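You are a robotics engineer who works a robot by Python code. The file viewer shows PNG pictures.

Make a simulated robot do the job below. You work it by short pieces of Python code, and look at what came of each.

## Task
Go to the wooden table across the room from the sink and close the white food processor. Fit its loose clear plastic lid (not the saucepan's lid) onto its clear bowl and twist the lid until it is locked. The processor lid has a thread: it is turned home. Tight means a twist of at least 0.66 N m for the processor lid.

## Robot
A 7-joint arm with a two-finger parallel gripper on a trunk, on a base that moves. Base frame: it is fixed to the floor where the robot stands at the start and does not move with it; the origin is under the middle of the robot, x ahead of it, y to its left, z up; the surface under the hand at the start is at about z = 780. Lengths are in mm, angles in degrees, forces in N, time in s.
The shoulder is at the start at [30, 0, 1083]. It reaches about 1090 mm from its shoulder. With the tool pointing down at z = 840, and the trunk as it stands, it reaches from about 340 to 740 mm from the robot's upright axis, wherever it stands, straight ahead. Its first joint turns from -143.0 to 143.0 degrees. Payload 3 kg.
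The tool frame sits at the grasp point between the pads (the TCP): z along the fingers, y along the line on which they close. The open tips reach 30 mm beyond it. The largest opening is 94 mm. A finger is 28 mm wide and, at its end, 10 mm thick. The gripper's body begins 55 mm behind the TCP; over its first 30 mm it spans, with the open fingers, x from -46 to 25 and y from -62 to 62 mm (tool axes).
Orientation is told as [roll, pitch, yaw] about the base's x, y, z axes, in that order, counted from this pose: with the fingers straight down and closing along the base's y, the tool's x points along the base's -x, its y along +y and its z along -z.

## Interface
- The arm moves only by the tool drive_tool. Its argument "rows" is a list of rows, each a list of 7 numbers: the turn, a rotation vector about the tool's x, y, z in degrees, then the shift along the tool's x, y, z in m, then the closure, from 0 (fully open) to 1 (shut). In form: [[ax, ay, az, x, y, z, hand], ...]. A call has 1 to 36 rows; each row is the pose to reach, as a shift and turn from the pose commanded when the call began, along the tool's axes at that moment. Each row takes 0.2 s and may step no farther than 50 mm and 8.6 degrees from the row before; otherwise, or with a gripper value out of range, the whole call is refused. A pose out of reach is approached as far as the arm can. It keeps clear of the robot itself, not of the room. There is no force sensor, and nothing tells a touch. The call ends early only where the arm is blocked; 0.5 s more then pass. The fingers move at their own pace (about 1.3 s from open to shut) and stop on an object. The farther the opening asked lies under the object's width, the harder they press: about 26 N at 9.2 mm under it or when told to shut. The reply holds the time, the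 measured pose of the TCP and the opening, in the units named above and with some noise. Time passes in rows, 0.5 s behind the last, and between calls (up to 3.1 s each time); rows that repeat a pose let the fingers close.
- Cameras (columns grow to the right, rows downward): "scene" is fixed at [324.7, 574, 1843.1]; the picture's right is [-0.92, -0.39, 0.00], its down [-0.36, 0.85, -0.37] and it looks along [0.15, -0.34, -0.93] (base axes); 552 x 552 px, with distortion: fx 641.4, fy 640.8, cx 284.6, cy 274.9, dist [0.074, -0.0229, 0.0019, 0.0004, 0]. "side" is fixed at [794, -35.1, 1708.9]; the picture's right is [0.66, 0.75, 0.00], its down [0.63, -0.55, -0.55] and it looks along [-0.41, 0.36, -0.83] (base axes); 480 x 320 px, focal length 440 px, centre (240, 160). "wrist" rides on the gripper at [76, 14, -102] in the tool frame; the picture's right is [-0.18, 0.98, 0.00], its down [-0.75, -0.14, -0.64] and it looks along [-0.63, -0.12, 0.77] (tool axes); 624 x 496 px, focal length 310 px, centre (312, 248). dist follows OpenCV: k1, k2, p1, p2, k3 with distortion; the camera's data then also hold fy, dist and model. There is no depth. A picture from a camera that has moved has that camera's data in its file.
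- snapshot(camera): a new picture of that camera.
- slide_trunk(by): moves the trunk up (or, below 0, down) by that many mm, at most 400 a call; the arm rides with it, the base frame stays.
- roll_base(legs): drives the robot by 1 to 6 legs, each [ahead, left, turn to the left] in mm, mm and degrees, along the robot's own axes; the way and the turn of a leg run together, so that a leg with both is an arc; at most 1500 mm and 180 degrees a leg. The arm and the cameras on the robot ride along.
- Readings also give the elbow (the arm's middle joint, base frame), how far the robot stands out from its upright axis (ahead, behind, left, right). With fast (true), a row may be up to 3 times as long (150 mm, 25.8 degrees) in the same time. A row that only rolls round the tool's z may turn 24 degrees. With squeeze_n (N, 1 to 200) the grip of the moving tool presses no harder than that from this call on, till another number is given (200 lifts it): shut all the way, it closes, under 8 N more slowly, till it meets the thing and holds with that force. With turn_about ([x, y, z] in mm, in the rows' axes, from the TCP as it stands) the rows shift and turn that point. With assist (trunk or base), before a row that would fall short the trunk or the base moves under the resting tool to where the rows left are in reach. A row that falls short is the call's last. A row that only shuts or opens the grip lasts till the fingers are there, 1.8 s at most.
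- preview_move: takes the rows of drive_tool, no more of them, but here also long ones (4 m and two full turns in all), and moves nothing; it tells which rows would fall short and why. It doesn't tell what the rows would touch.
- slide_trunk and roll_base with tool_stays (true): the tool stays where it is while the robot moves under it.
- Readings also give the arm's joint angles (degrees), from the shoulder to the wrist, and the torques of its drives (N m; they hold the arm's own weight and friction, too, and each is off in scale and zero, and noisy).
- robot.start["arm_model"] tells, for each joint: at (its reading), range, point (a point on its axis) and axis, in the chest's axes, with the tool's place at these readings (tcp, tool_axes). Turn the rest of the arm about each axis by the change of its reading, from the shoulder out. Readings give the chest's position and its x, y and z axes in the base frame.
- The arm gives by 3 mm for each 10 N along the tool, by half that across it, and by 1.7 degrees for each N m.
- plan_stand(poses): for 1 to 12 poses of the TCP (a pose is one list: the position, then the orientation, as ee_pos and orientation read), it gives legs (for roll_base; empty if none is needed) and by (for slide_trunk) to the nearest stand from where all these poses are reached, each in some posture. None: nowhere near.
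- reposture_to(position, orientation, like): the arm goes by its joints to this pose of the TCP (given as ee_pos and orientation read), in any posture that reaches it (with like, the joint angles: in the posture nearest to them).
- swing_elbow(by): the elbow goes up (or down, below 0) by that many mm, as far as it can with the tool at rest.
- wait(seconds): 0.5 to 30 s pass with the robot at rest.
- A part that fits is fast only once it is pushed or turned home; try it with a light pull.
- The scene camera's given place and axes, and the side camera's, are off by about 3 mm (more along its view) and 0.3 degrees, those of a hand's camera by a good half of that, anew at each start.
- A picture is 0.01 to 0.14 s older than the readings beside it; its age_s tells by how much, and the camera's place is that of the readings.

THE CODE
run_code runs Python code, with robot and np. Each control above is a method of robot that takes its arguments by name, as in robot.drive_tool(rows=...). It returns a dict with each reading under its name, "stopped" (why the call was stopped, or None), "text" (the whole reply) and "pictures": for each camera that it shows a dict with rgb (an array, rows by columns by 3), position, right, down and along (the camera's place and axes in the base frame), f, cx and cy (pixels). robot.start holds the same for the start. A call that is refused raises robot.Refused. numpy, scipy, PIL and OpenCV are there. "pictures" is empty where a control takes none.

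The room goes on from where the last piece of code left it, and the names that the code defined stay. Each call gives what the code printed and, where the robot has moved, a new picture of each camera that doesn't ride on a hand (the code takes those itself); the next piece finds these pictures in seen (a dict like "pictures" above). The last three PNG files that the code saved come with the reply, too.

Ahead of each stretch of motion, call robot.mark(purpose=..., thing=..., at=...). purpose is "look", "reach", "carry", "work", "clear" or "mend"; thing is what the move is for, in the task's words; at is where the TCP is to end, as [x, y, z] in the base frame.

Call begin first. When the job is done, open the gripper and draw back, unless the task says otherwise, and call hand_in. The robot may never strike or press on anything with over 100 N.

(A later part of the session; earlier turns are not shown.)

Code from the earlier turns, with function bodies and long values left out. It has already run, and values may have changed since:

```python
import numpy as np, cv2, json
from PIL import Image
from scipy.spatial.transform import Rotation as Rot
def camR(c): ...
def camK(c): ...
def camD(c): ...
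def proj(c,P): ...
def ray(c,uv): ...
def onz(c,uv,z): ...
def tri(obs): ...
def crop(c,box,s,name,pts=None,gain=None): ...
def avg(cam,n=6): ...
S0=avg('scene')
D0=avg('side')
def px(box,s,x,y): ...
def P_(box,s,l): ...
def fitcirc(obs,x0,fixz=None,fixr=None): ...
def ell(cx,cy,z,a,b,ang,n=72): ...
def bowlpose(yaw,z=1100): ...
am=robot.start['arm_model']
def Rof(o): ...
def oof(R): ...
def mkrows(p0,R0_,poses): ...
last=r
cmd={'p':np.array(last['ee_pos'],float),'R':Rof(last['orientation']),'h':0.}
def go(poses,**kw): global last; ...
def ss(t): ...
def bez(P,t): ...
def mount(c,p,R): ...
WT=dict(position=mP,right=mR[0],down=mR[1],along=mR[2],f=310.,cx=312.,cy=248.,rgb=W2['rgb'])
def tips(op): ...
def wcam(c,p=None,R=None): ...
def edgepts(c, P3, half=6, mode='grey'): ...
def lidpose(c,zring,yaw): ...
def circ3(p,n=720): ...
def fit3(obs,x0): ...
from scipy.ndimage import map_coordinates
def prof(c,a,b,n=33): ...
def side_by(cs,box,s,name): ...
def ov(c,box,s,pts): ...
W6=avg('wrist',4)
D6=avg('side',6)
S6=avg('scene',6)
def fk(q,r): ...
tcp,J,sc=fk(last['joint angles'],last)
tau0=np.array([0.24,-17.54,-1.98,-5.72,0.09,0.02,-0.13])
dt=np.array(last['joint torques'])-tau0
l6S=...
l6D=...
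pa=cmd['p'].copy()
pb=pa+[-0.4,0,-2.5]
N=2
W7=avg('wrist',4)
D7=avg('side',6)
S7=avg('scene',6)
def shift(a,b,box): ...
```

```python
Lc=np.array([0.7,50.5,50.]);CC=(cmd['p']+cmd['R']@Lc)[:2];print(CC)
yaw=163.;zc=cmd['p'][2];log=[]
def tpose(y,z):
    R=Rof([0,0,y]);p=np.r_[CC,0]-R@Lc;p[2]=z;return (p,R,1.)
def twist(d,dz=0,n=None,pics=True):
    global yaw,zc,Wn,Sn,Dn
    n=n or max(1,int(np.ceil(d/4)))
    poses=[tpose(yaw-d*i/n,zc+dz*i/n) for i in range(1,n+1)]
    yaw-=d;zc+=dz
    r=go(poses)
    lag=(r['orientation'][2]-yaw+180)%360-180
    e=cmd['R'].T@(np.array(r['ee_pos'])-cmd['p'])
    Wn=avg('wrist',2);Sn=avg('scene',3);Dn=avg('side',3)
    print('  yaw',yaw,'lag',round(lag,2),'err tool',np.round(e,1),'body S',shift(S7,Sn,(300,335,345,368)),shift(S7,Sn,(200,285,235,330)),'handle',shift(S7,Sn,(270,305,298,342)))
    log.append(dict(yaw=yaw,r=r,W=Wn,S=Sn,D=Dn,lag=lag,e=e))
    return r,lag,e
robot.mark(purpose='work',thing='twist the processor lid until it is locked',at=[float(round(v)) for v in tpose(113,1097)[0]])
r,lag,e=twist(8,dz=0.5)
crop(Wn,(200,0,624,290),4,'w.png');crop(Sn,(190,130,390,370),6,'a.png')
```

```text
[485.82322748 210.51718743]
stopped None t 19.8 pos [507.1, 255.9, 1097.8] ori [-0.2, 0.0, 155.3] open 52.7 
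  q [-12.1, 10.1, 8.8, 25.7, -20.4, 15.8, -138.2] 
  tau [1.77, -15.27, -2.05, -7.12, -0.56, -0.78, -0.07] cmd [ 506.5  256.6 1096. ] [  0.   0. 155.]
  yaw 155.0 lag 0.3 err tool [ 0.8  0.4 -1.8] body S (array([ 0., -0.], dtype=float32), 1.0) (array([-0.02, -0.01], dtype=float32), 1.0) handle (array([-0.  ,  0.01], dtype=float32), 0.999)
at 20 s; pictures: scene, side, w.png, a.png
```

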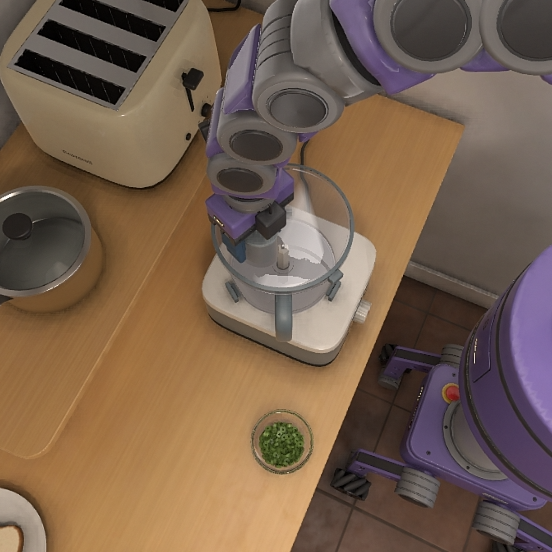

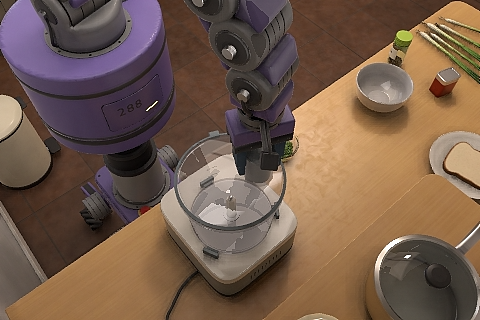

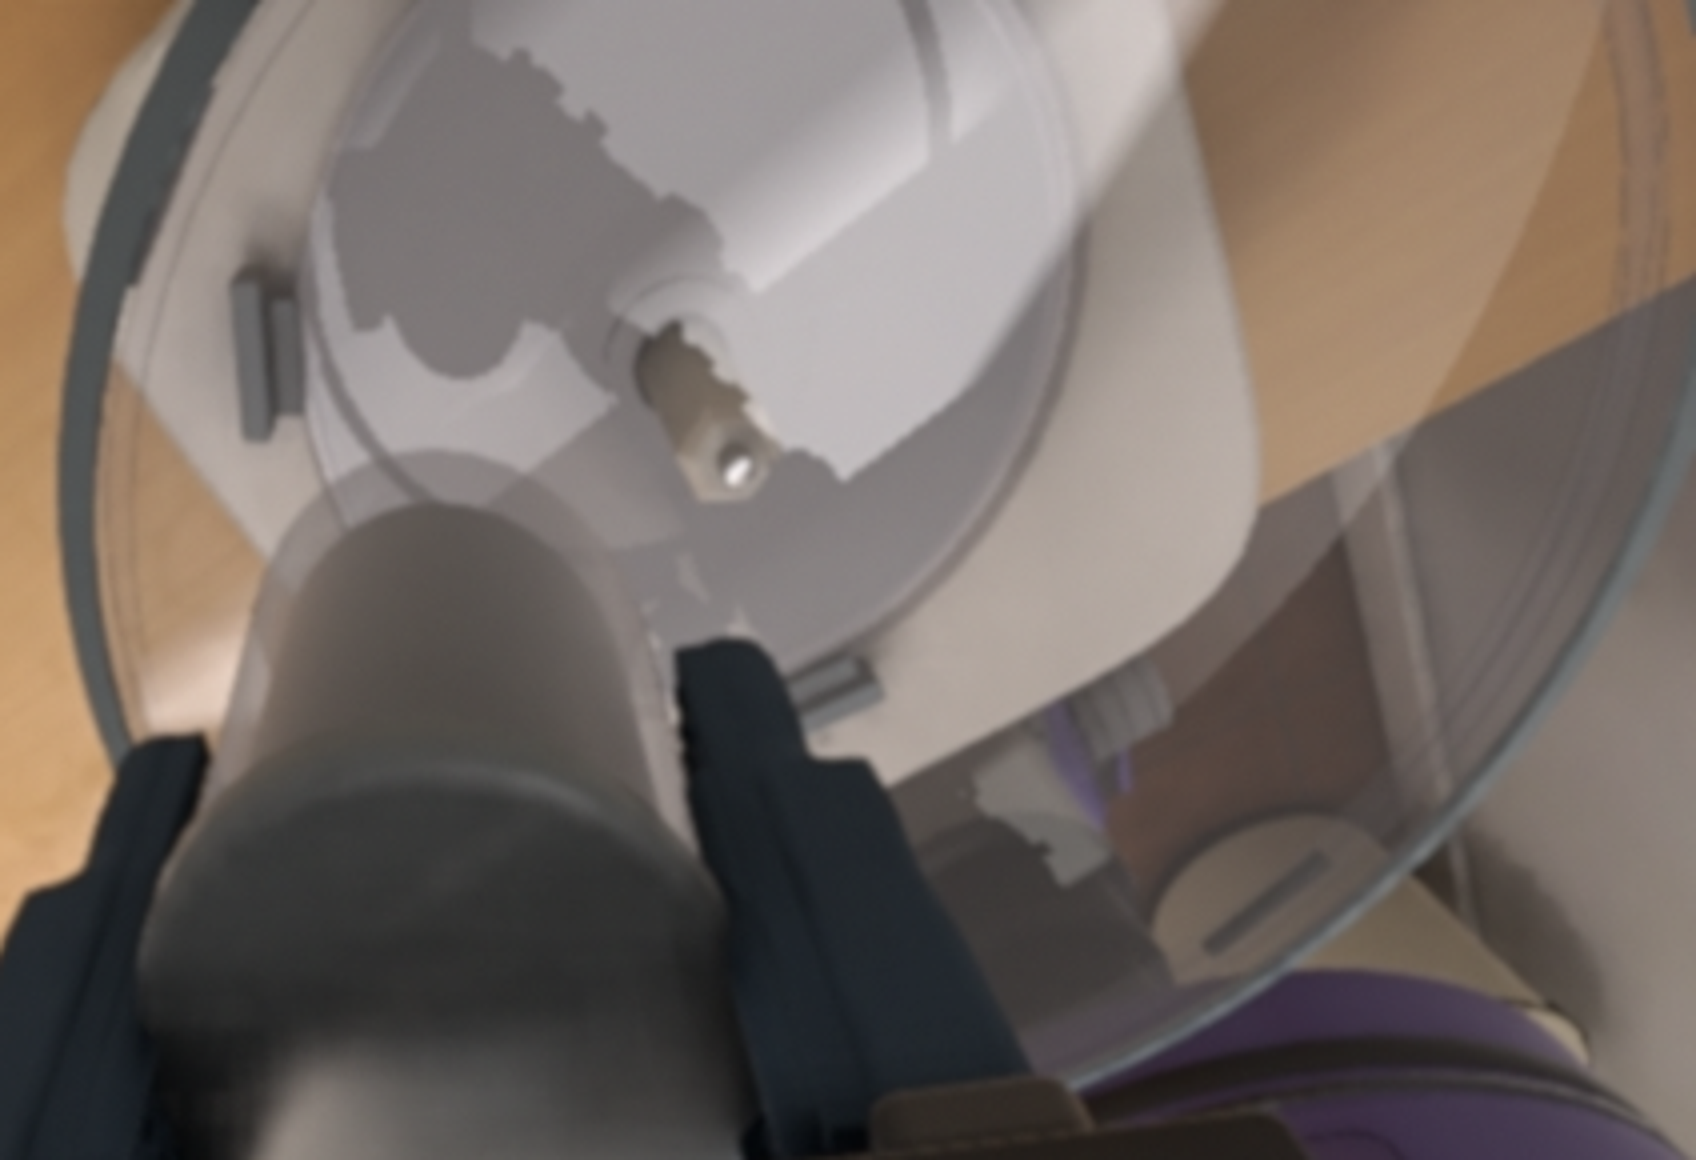

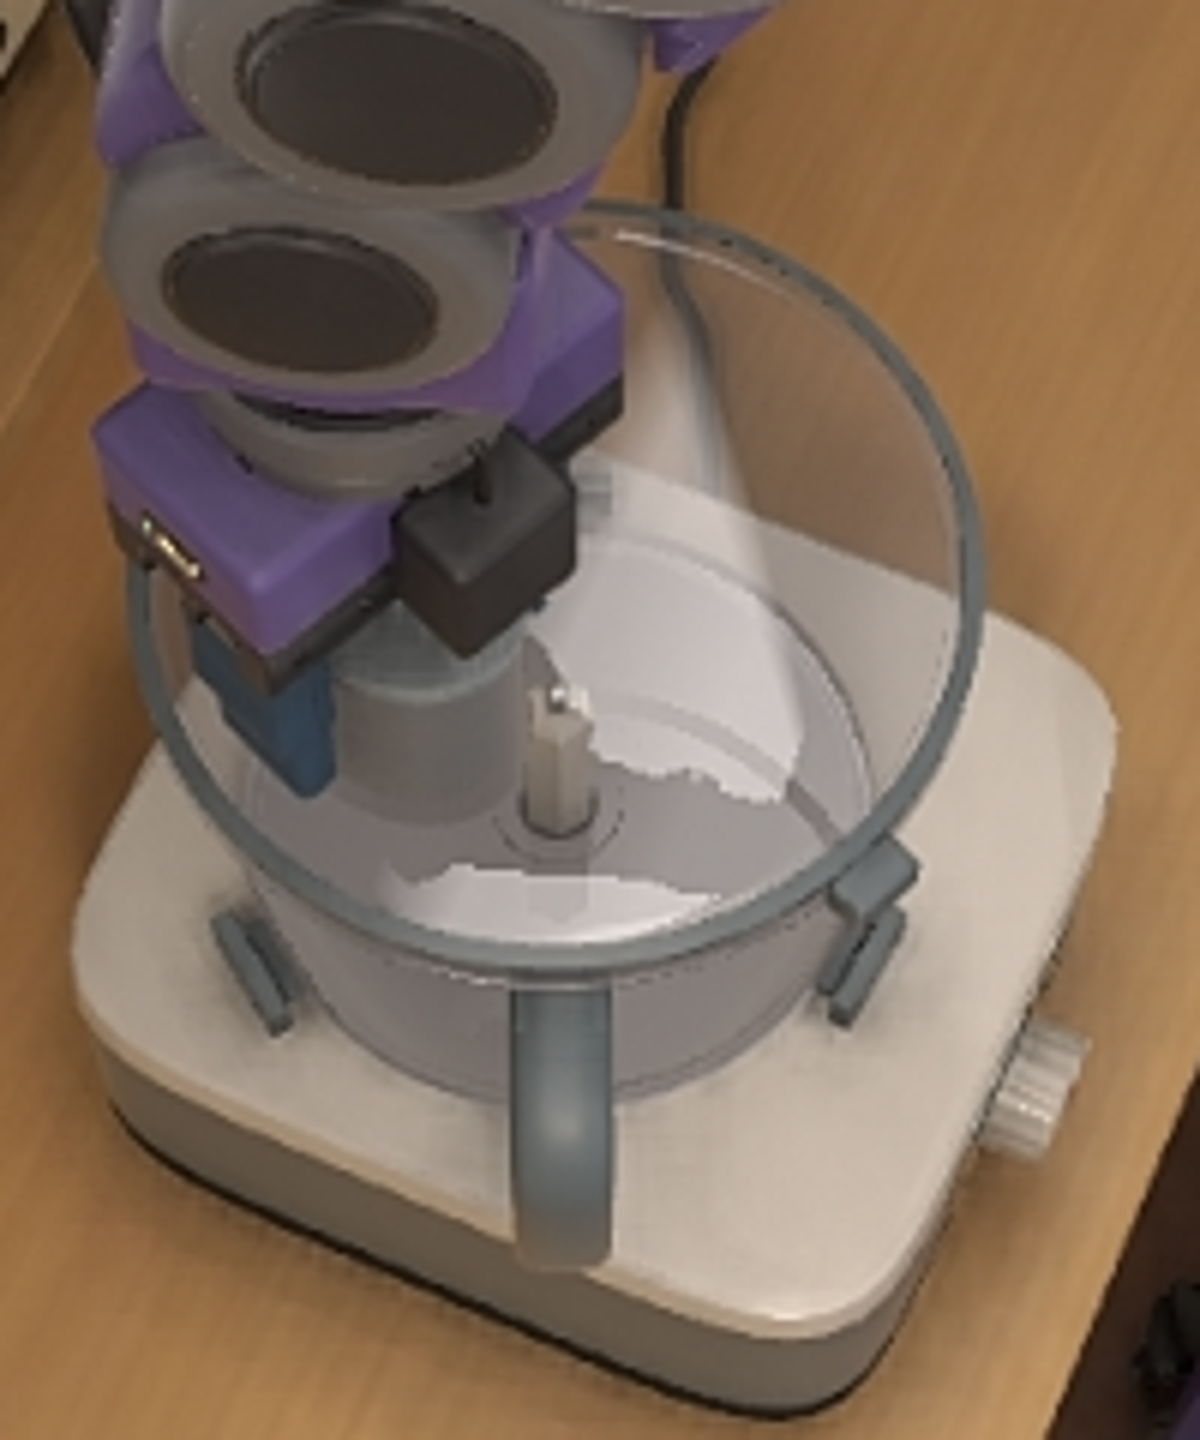

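```python
while yaw>120:
    r,lag,e=twist(7,dz=-0.1)
    if r['stopped'] or r['joint torques'][6]>0.15 or lag>0.8 or np.abs(e[:2]).max()>2.2: break
crop(Wn,(200,0,624,290),4,'w.png');crop(Sn,(190,130,390,370),6,'a.png')
```

```text
stopped None t 20.7 pos [511.0, 253.1, 1098.1] ori [-0.1, 0.1, 148.4] open 52.7 
  q [-11.4, 10.4, 8.0, 25.4, -18.4, 15.9, -132.9] 
  tau [2.48, -14.5, -1.1, -6.49, -0.38, -1.45, 0.11] cmd [ 512.   253.7 1095.9] [  0.   0. 148.]
  yaw 148.0 lag 0.4 err tool [-0.5  1.  -2.2] body S (array([ 0.02, -0.01], dtype=float32), 1.0) (array([-0.02,  0.  ], dtype=float32), 1.0) handle (array([-0.02,  0.01], dtype=float32), 0.999)
stopped None t 21.4 pos [515.1, 250.7, 1098.2] ori [-0.2, -0.1, 141.4] open 52.7 
  q [-10.4, 10.6, 7.3, 25.1, -16.5, 16.0, -127.7] 
  tau [3.17, -12.87, -1.36, -7.32, -0.79, -1.04, 0.15] cmd [ 517.1  250.2 1095.8] [  0.   0. 141.]
  yaw 141.0 lag 0.4 err tool [-1.8  0.8 -2.4] body S (array([ 0.01, -0.01], dtype=float32), 1.0) (array([-0.02,  0.02], dtype=float32), 1.0) handle (array([-0.02,  0.03], dtype=float32), 0.999)
stopped None t 22.0 pos [518.3, 248.2, 1097.1] ori [-0.2, -0.3, 136.2] open 53.2 
  q [-9.8, 10.8, 6.9, 24.8, -15.1, 16.2, -124.0] 
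  tau [4.49, -12.47, 0.23, -10.92, -0.64, -3.24, 0.9] cmd [ 521.7  246.1 1095.7] [  0.   0. 134.]
  yaw 134.0 lag 2.2 err tool [-3.8  1.  -1.4] body S (array([ 0.01, -0.02], dtype=float32), 1.0) (array([-0.02,  0.  ], dtype=float32), 1.0) handle (array([-0.05, -0.  ], dtype=float32), 0.998)
at 22 s; pictures: scene, side, w.png, a.png
```

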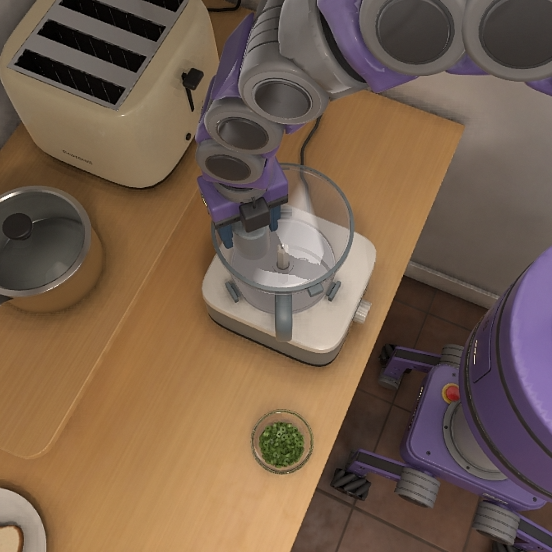

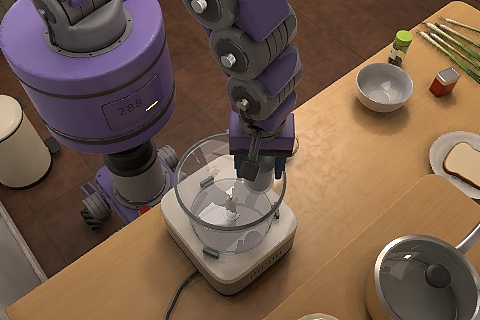

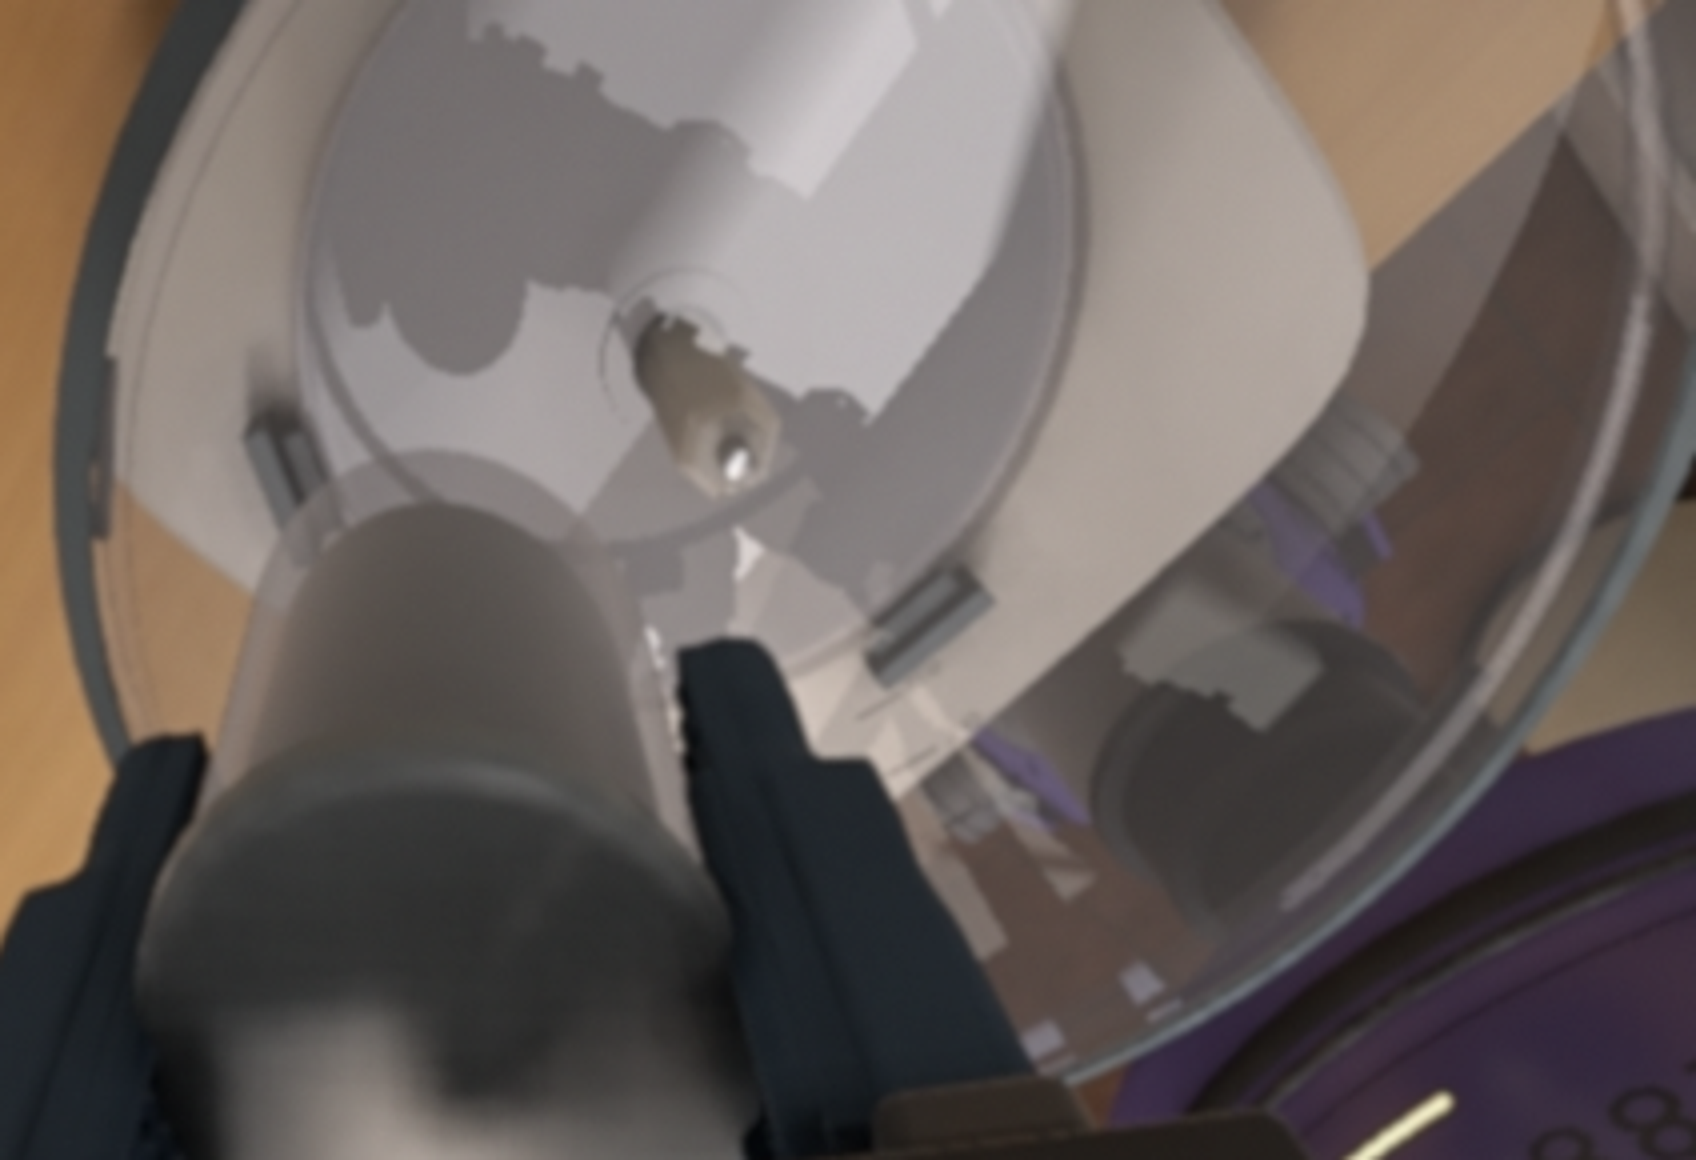

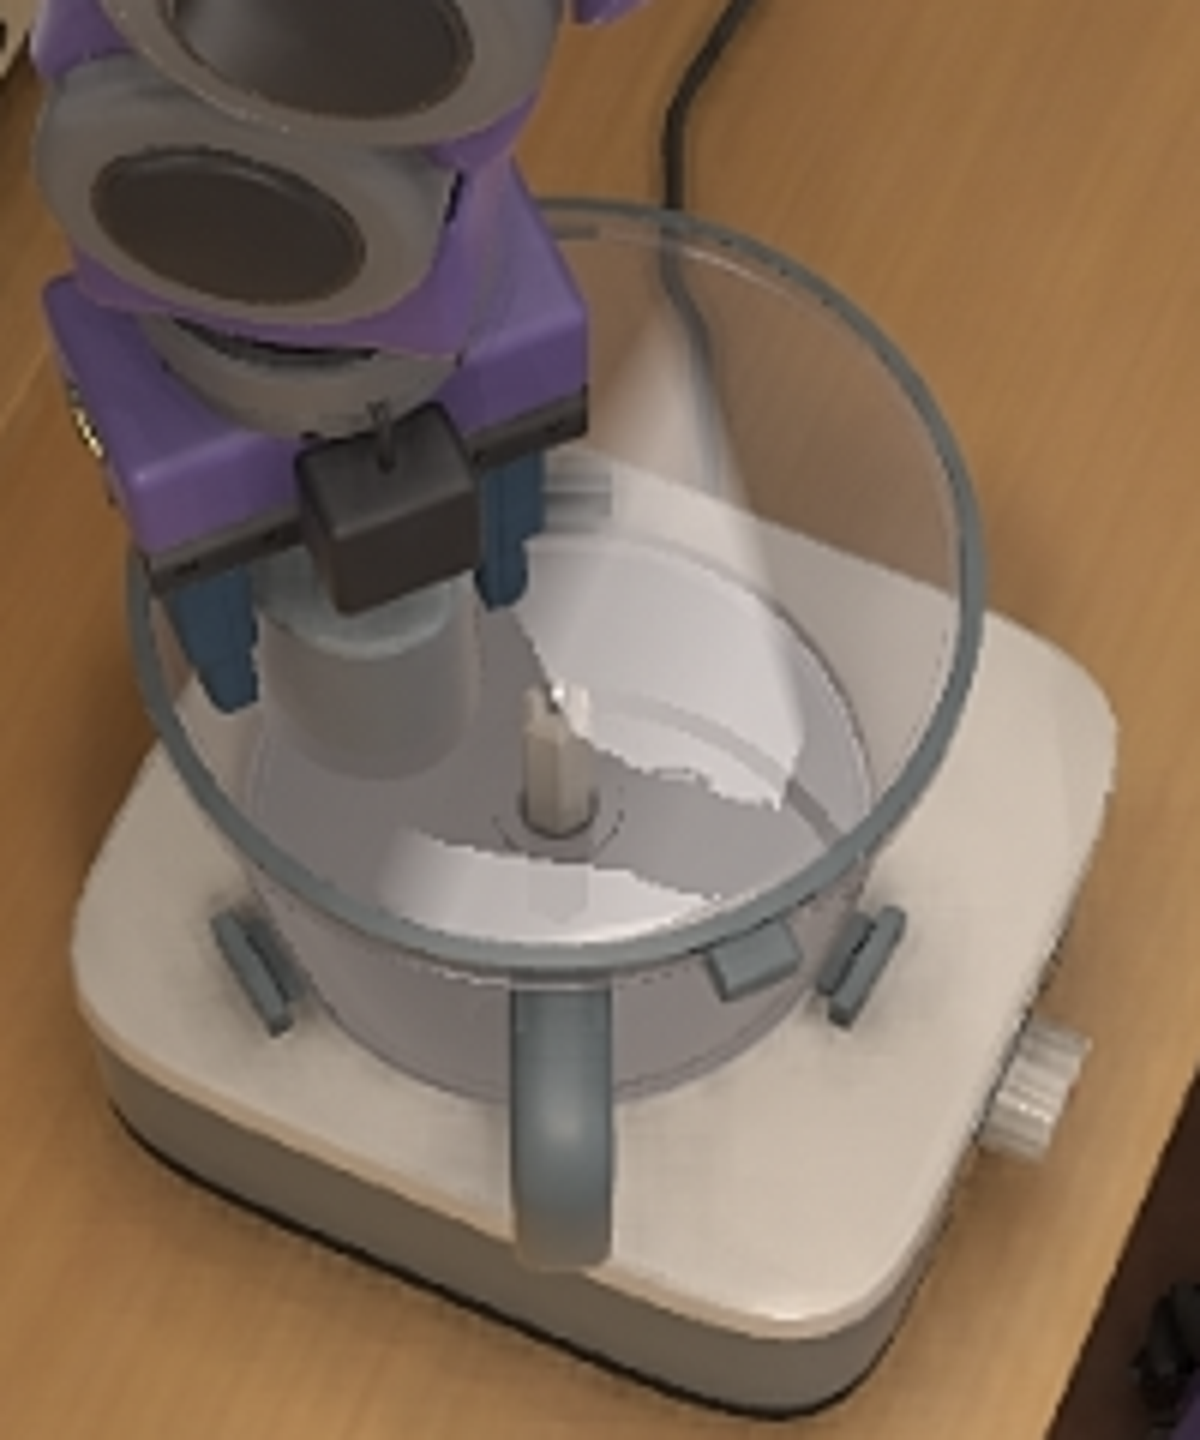

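```python
def polar(c,r0,r1,z,a0=90,a1=190):
    A_=np.radians(np.arange(a0,a1,.1));Rr=np.arange(r0,r1,.5)
    P=np.array([[481.8+r*np.cos(a),212+r*np.sin(a),z] for r in Rr for a in A_])
    uv=proj(c,P);im=c['rgb'].astype(float)
    return np.stack([map_coordinates(im[...,k],[uv[:,1],uv[:,0]],order=1) for k in range(3)],1).reshape(len(Rr),len(A_),3)
ims=[]
for nm,c in [('163',S7)]+[(str(l['yaw']),l['S']) for l in log]:
    p=polar(c,92,118,1049.7);ims.append(p)
    band=p[20:30].mean(0);g=(band[:,2]-band[:,0]);
    k=np.convolve(np.clip(g,-5,None),np.ones(110),'same').argmax();print(nm,'tab at',round(90+k*.1,1))
Image.fromarray(np.vstack([cv2.resize(i.astype(np.uint8),(1500,160)) for i in ims])).save('a.png')
# ring height change: shift of ring's far arc in both fixed cameras
for l in log:
    print(l['yaw'],shift(S7,l['S'],(315,168,352,215)),shift(D7,l['D'],(180,200,250,232)),l['r']['joint torques'],l['r']['opening'])
l8S=P_((190,130),6,[(640,212),(700,223),(800,272),(880,341),(945,451),(973,560),(967,650),(928,756),(850,846),(760,913),(660,950),(550,960),(440,943),(335,900),(240,826),(175,736),(143,640),(137,570)])
crop(Dn,(160,110,310,260),9,'c.png',proj(Dn,circ3([482.1,212.3,1049.7,96.1,0,0],120)))
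```

```text
163 tab at 161.9
155.0 tab at 154.8
148.0 tab at 148.1
141.0 tab at 141.6
134.0 tab at 137.3
155.0 (array([0.02, 0.06], dtype=float32), 0.99) (array([-0.  ,  0.09], dtype=float32), 0.974) [1.77, -15.27, -2.05, -7.12, -0.56, -0.78, -0.07] 52.7
148.0 (array([-0.03,  0.04], dtype=float32), 0.99) (array([-0.02,  0.06], dtype=float32), 0.96) [2.48, -14.5, -1.1, -6.49, -0.38, -1.45, 0.11] 52.7
141.0 (array([-0.02,  0.11], dtype=float32), 0.976) (array([-0.03,  0.12], dtype=float32), 0.95) [3.17, -12.87, -1.36, -7.32, -0.79, -1.04, 0.15] 52.7
134.0 (array([-0.01,  0.06], dtype=float32), 0.974) (array([-0.05,  0.11], dtype=float32), 0.946) [4.49, -12.47, 0.23, -10.92, -0.64, -3.24, 0.9] 53.2
at 22 s; pictures: a.png, c.png
```

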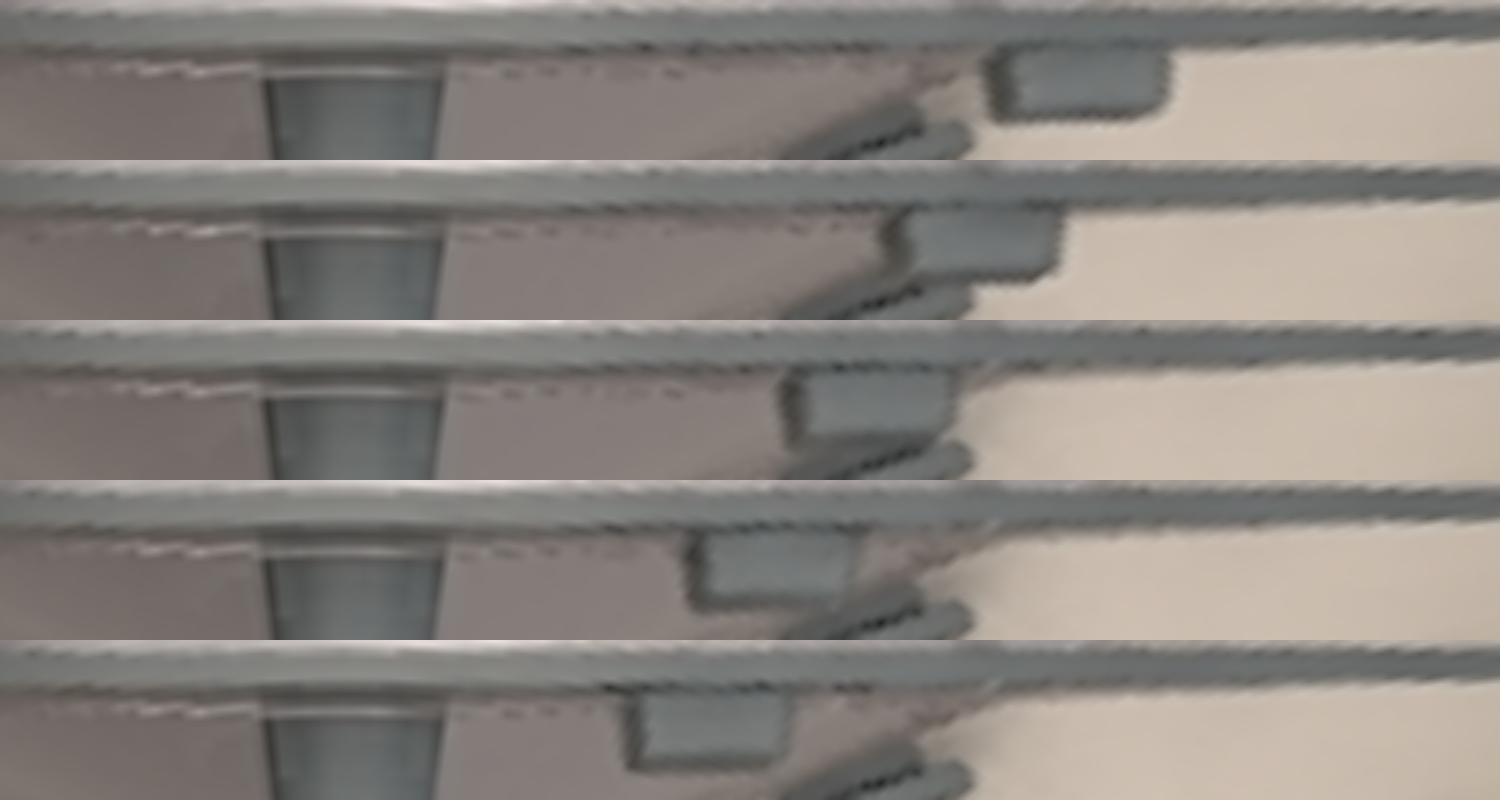

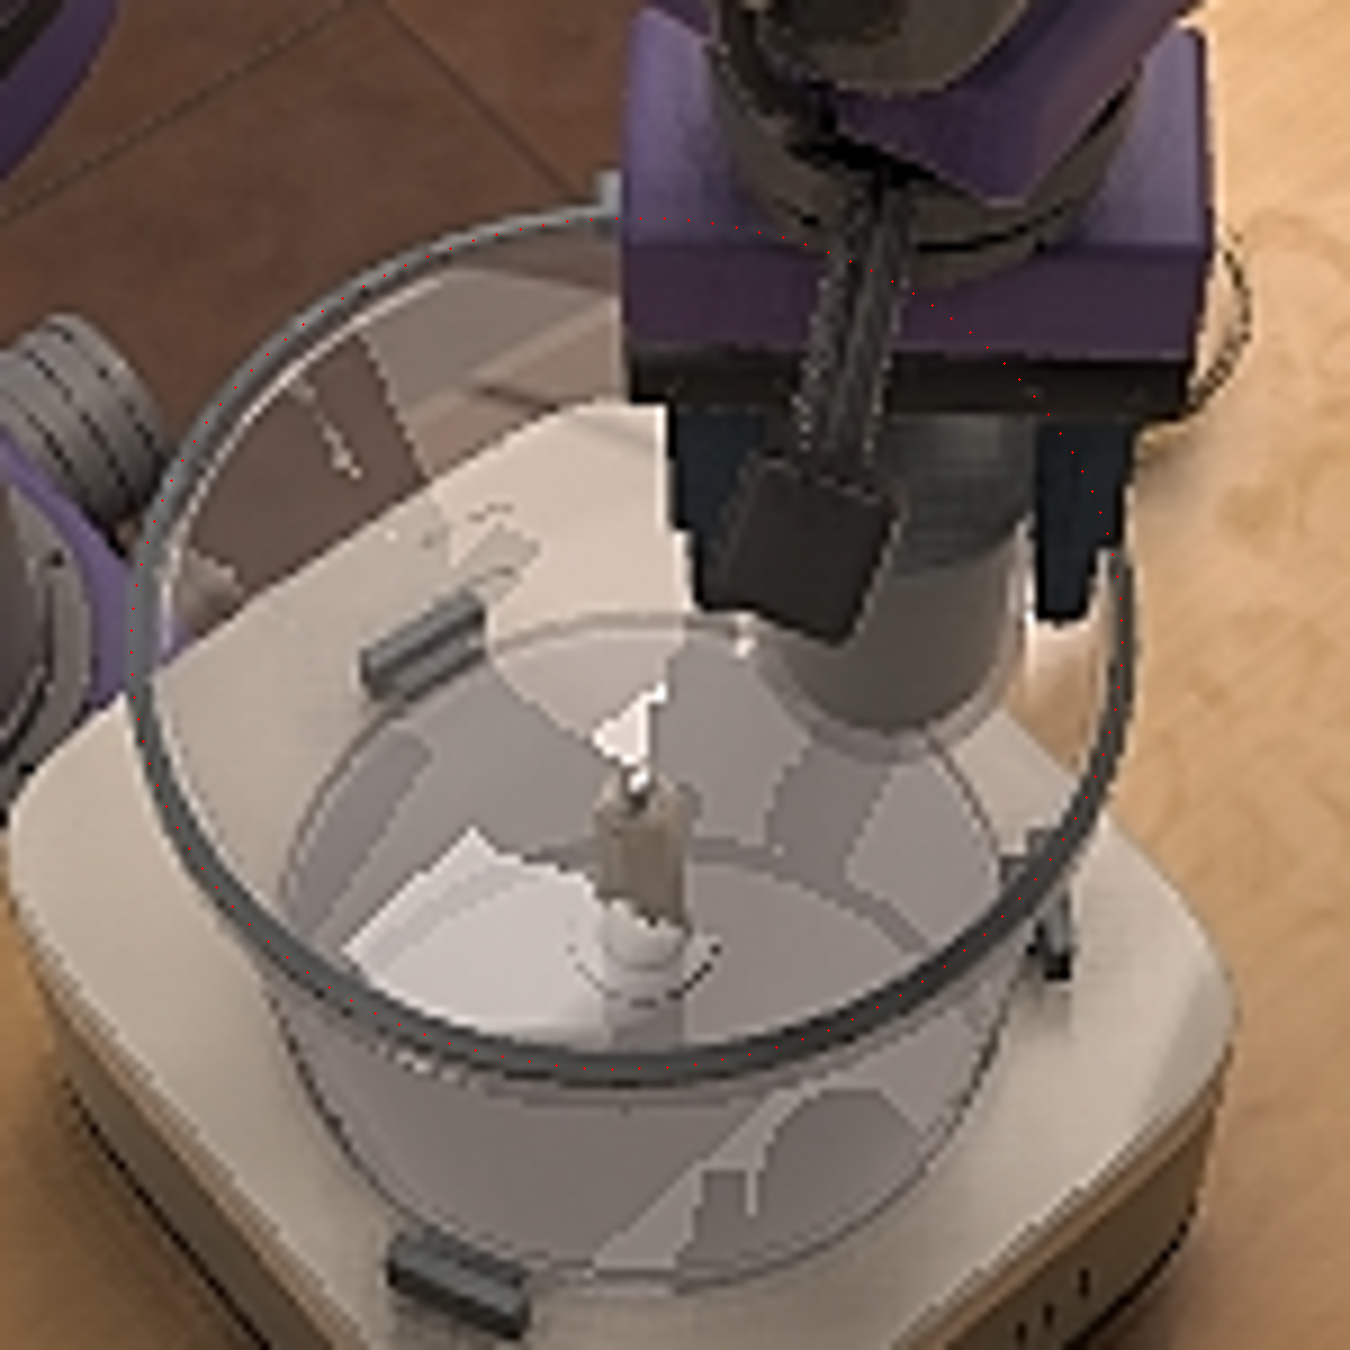

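```python
pa=cmd['p'].copy();pb=pa+[0,0,4.3]+cmd['R']@np.array([0,0.6,0]);N=5
robot.mark(purpose='work',thing='processor lid: light pull to check that it is locked',at=[float(round(v)) for v in pb])
r=go([(pa+(pb-pa)*i/N,cmd['R'],1.) for i in range(1,N+1)])
W9=avg('wrist',3);S9=avg('scene',6);D9=avg('side',6)
def tabang(c):
    p=polar(c,92,118,1049.7);band=p[20:30].mean(0);g=(band[:,2]-band[:,0]);g[:300]=-50
    return round(90+np.convolve(np.clip(g,-5,None),np.ones(110),'same').argmax()*.1,1)
print('tab',tabang(Sn),tabang(S9),'tab shift',shift(Sn,S9,(305,281,326,299)))
print('ring',shift(Sn,S9,(315,168,352,215)),shift(Dn,D9,(180,200,250,232)),'body',shift(S7,S9,(300,335,345,368)))
print('spindle W',shift(Wn,W9,(372,105,398,130)))
crop(W9,(200,0,624,290),4,'w.png');crop(S9,(190,130,390,370),6,'a.png')
```

```text
stopped None t 23.1 pos [519.8, 247.8, 1097.9] ori [-0.3, -0.3, 135.8] open 52.9 
  q [-9.6, 10.8, 7.0, 24.9, -15.1, 16.1, -123.7] 
  tau [5.25, -20.99, -1.62, -13.32, -1.0, -1.56, 0.76] cmd [ 521.2  245.7 1100. ] [  0.   0. 134.]
tab 137.3 136.9 tab shift (array([-0.57,  0.19], dtype=float32), 0.903)
ring (array([-0.11,  0.19], dtype=float32), 0.916) (array([0.16, 0.09], dtype=float32), 0.974) body (array([-0.52,  0.24], dtype=float32), 0.992)
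spindle W (array([-0.04, -0.16], dtype=float32), 0.974)
at 23 s; pictures: scene, side, w.png, a.png
```

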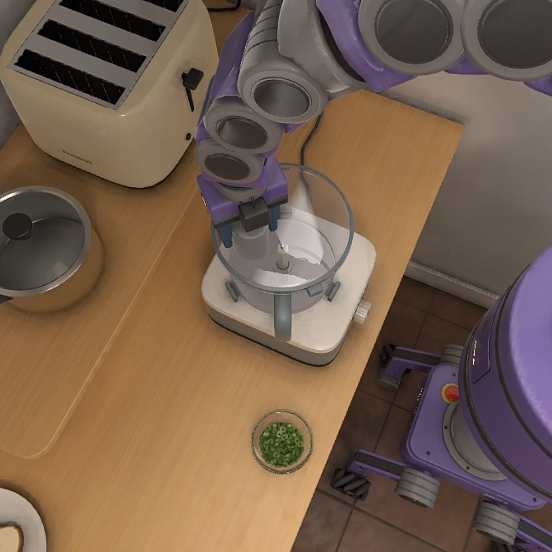

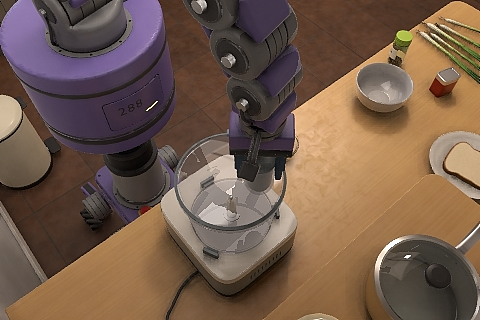

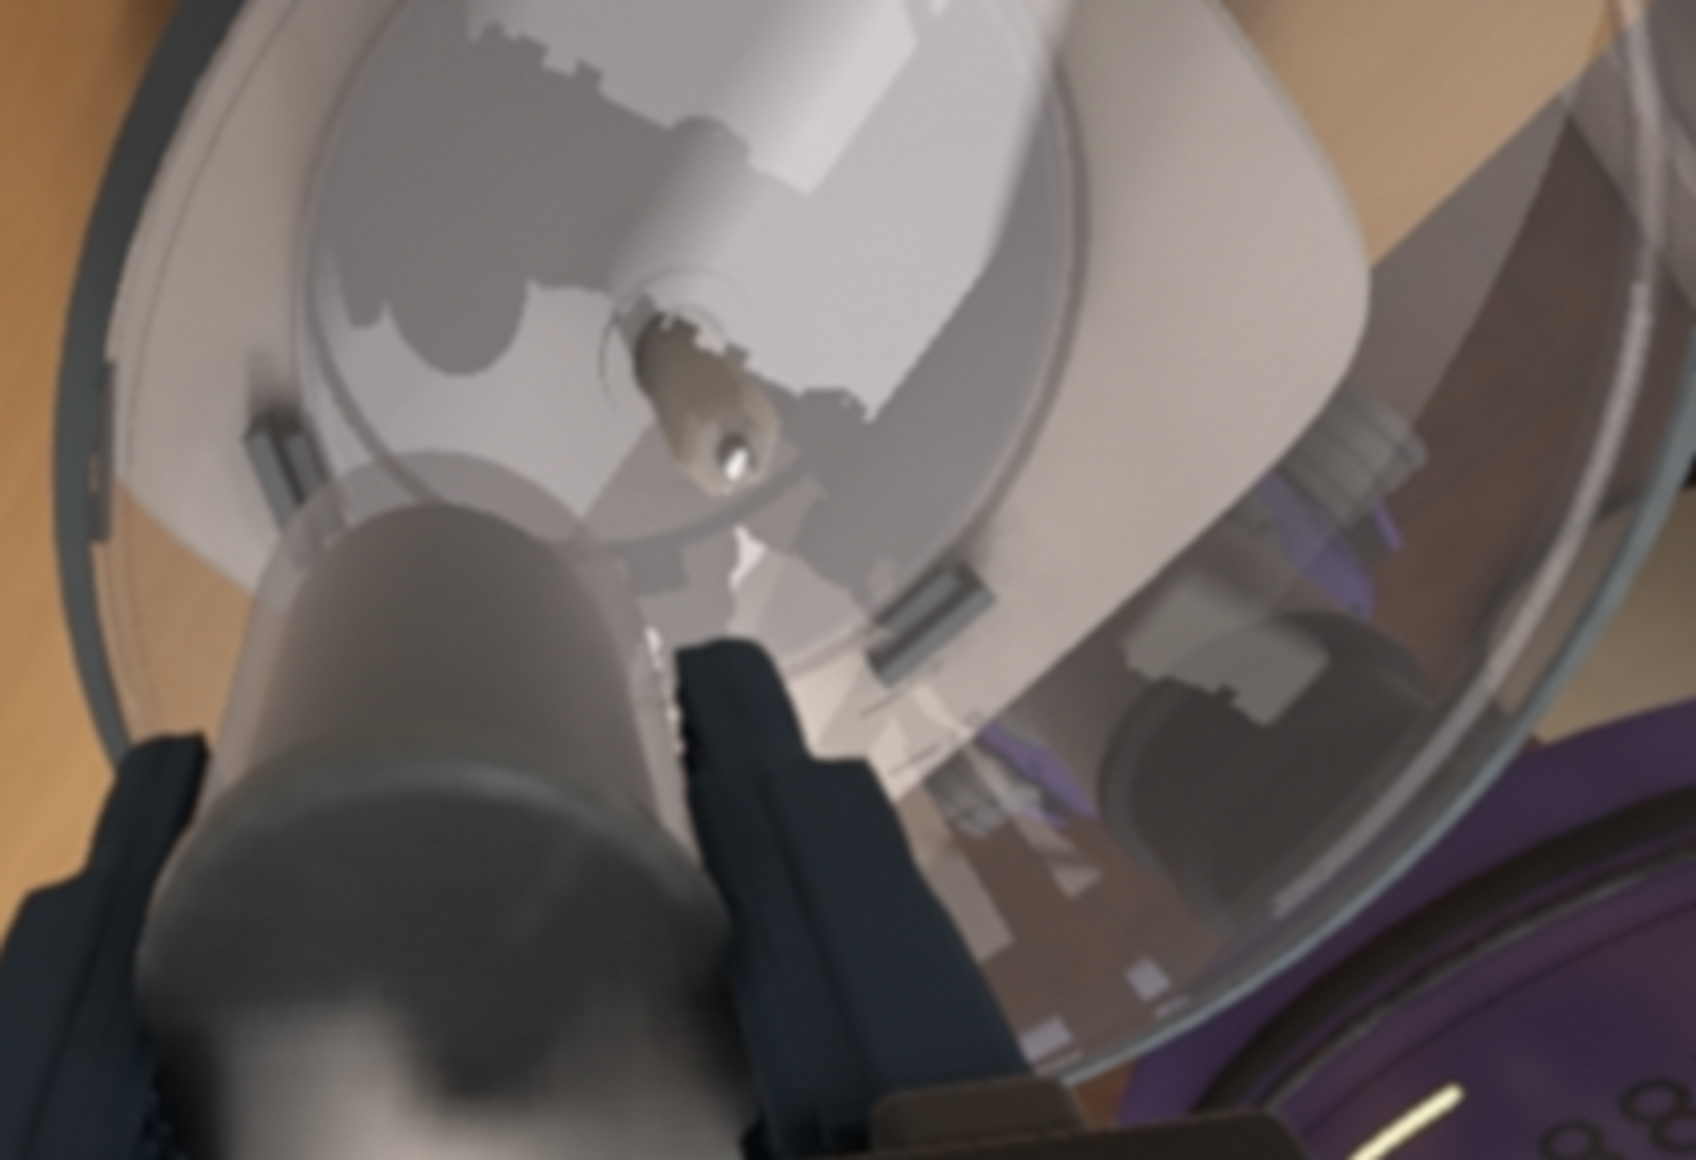

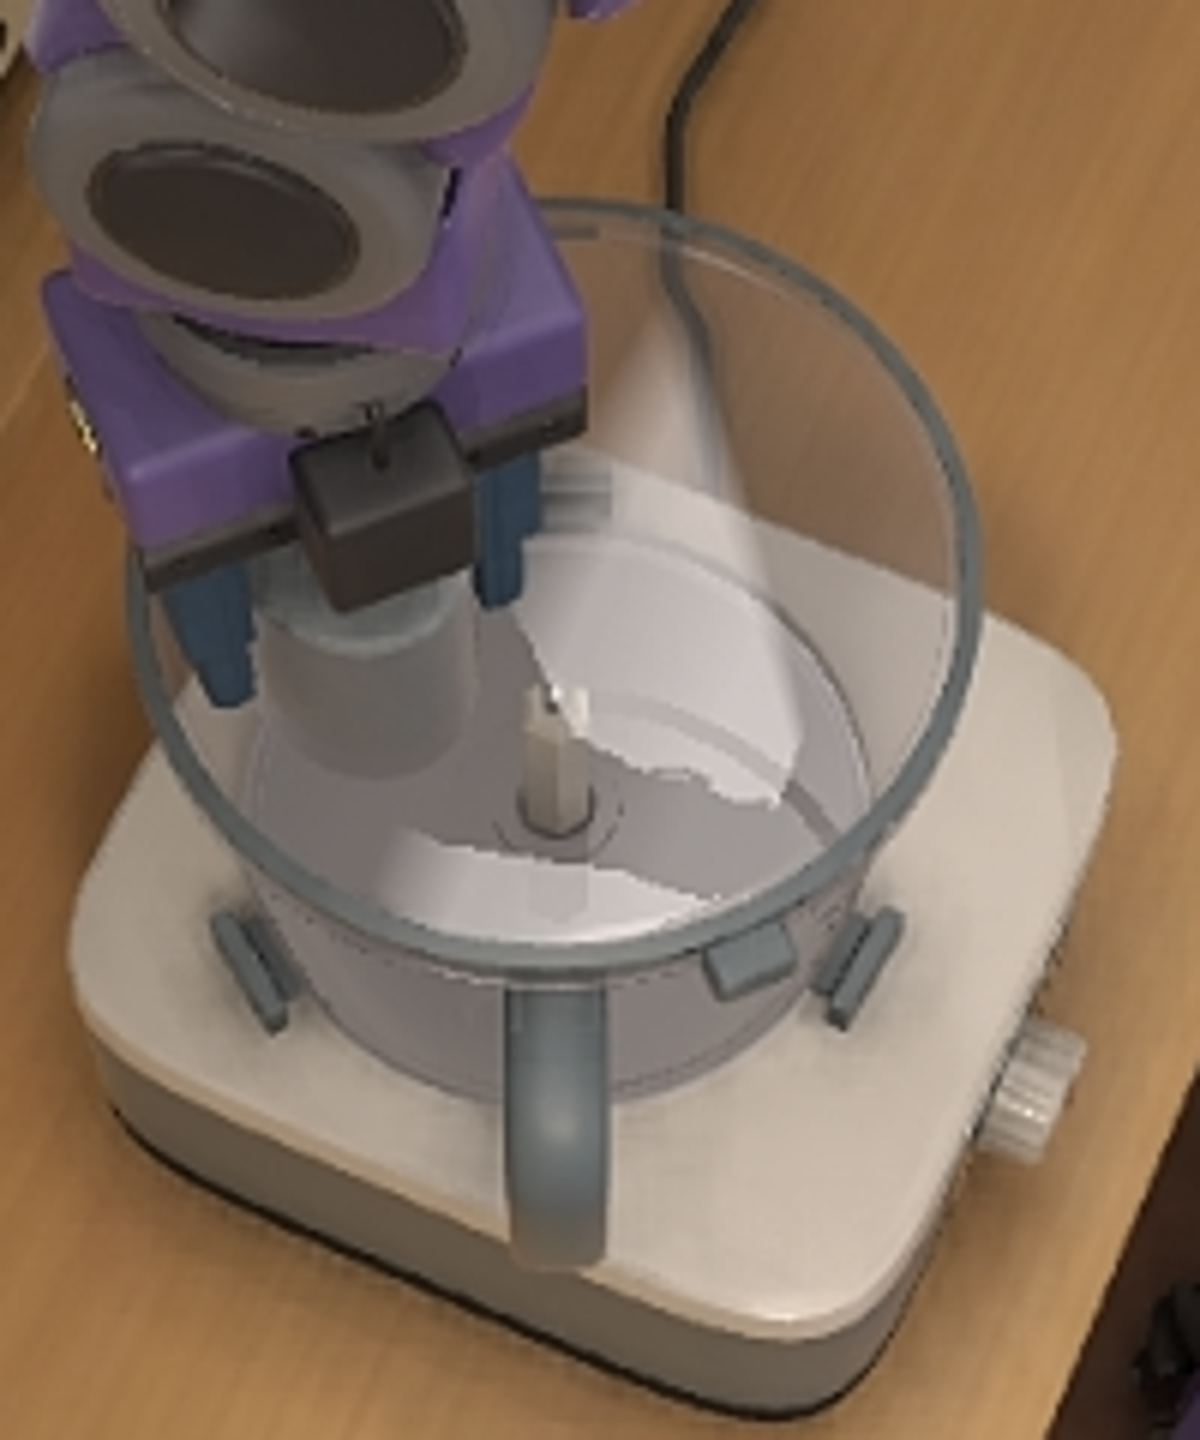

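```python
pn=np.array([520.0,247.4,1097.4]);Rn=Rof([0,0,135.5]);pe=pn+[-10,10,125]
robot.mark(purpose='clear',thing='processor lid',at=[float(round(v)) for v in pe])
poses=[(pn,Rn,1.),(pn,Rn,0.12)]
N=9
for i in range(1,N+1):
    s=ss(i/N);poses.append((pn+(pe-pn)*[s**3,s**3,s],Rn,0.12*(1-s)))
r=go(poses)
WA=avg('wrist',3);SA=avg('scene',6);DA=avg('side',6)
print('tab',tabang(SA),'tab shift',shift(S9,SA,(305,281,326,299)),'body',shift(S9,SA,(300,335,345,368)),shift(S0,SA,(300,335,345,368)))
M=circ3([482.4,212.4,1049.4,96.1,0,0],120)
Image.fromarray(WA['rgb']).resize((1248,992),Image.LANCZOS).save('w.png')
crop(DA,(160,110,310,260),8,'c.png',proj(DA,M));crop(SA,(190,130,390,370),5,'a.png',proj(SA,M))
```

```text
stopped None t 26.8 pos [509.0, 255.6, 1222.9] ori [0.0, 0.0, 135.3] open 91.3 
  q [-13.1, 7.2, 7.1, 22.1, -14.0, 23.2, -122.6] 
  tau [0.61, -14.25, -1.38, -4.4, 0.02, 0.04, -0.15] cmd [ 510.   257.4 1222.4] [  0.    0.  135.5]
tab 136.8 tab shift (array([-0.07,  0.16], dtype=float32), 0.921) body (array([-0.12,  0.08], dtype=float32), 0.997) (array([-0.88,  0.39], dtype=float32), 0.982)
at 27 s; pictures: scene, side, w.png, c.png, a.png
```

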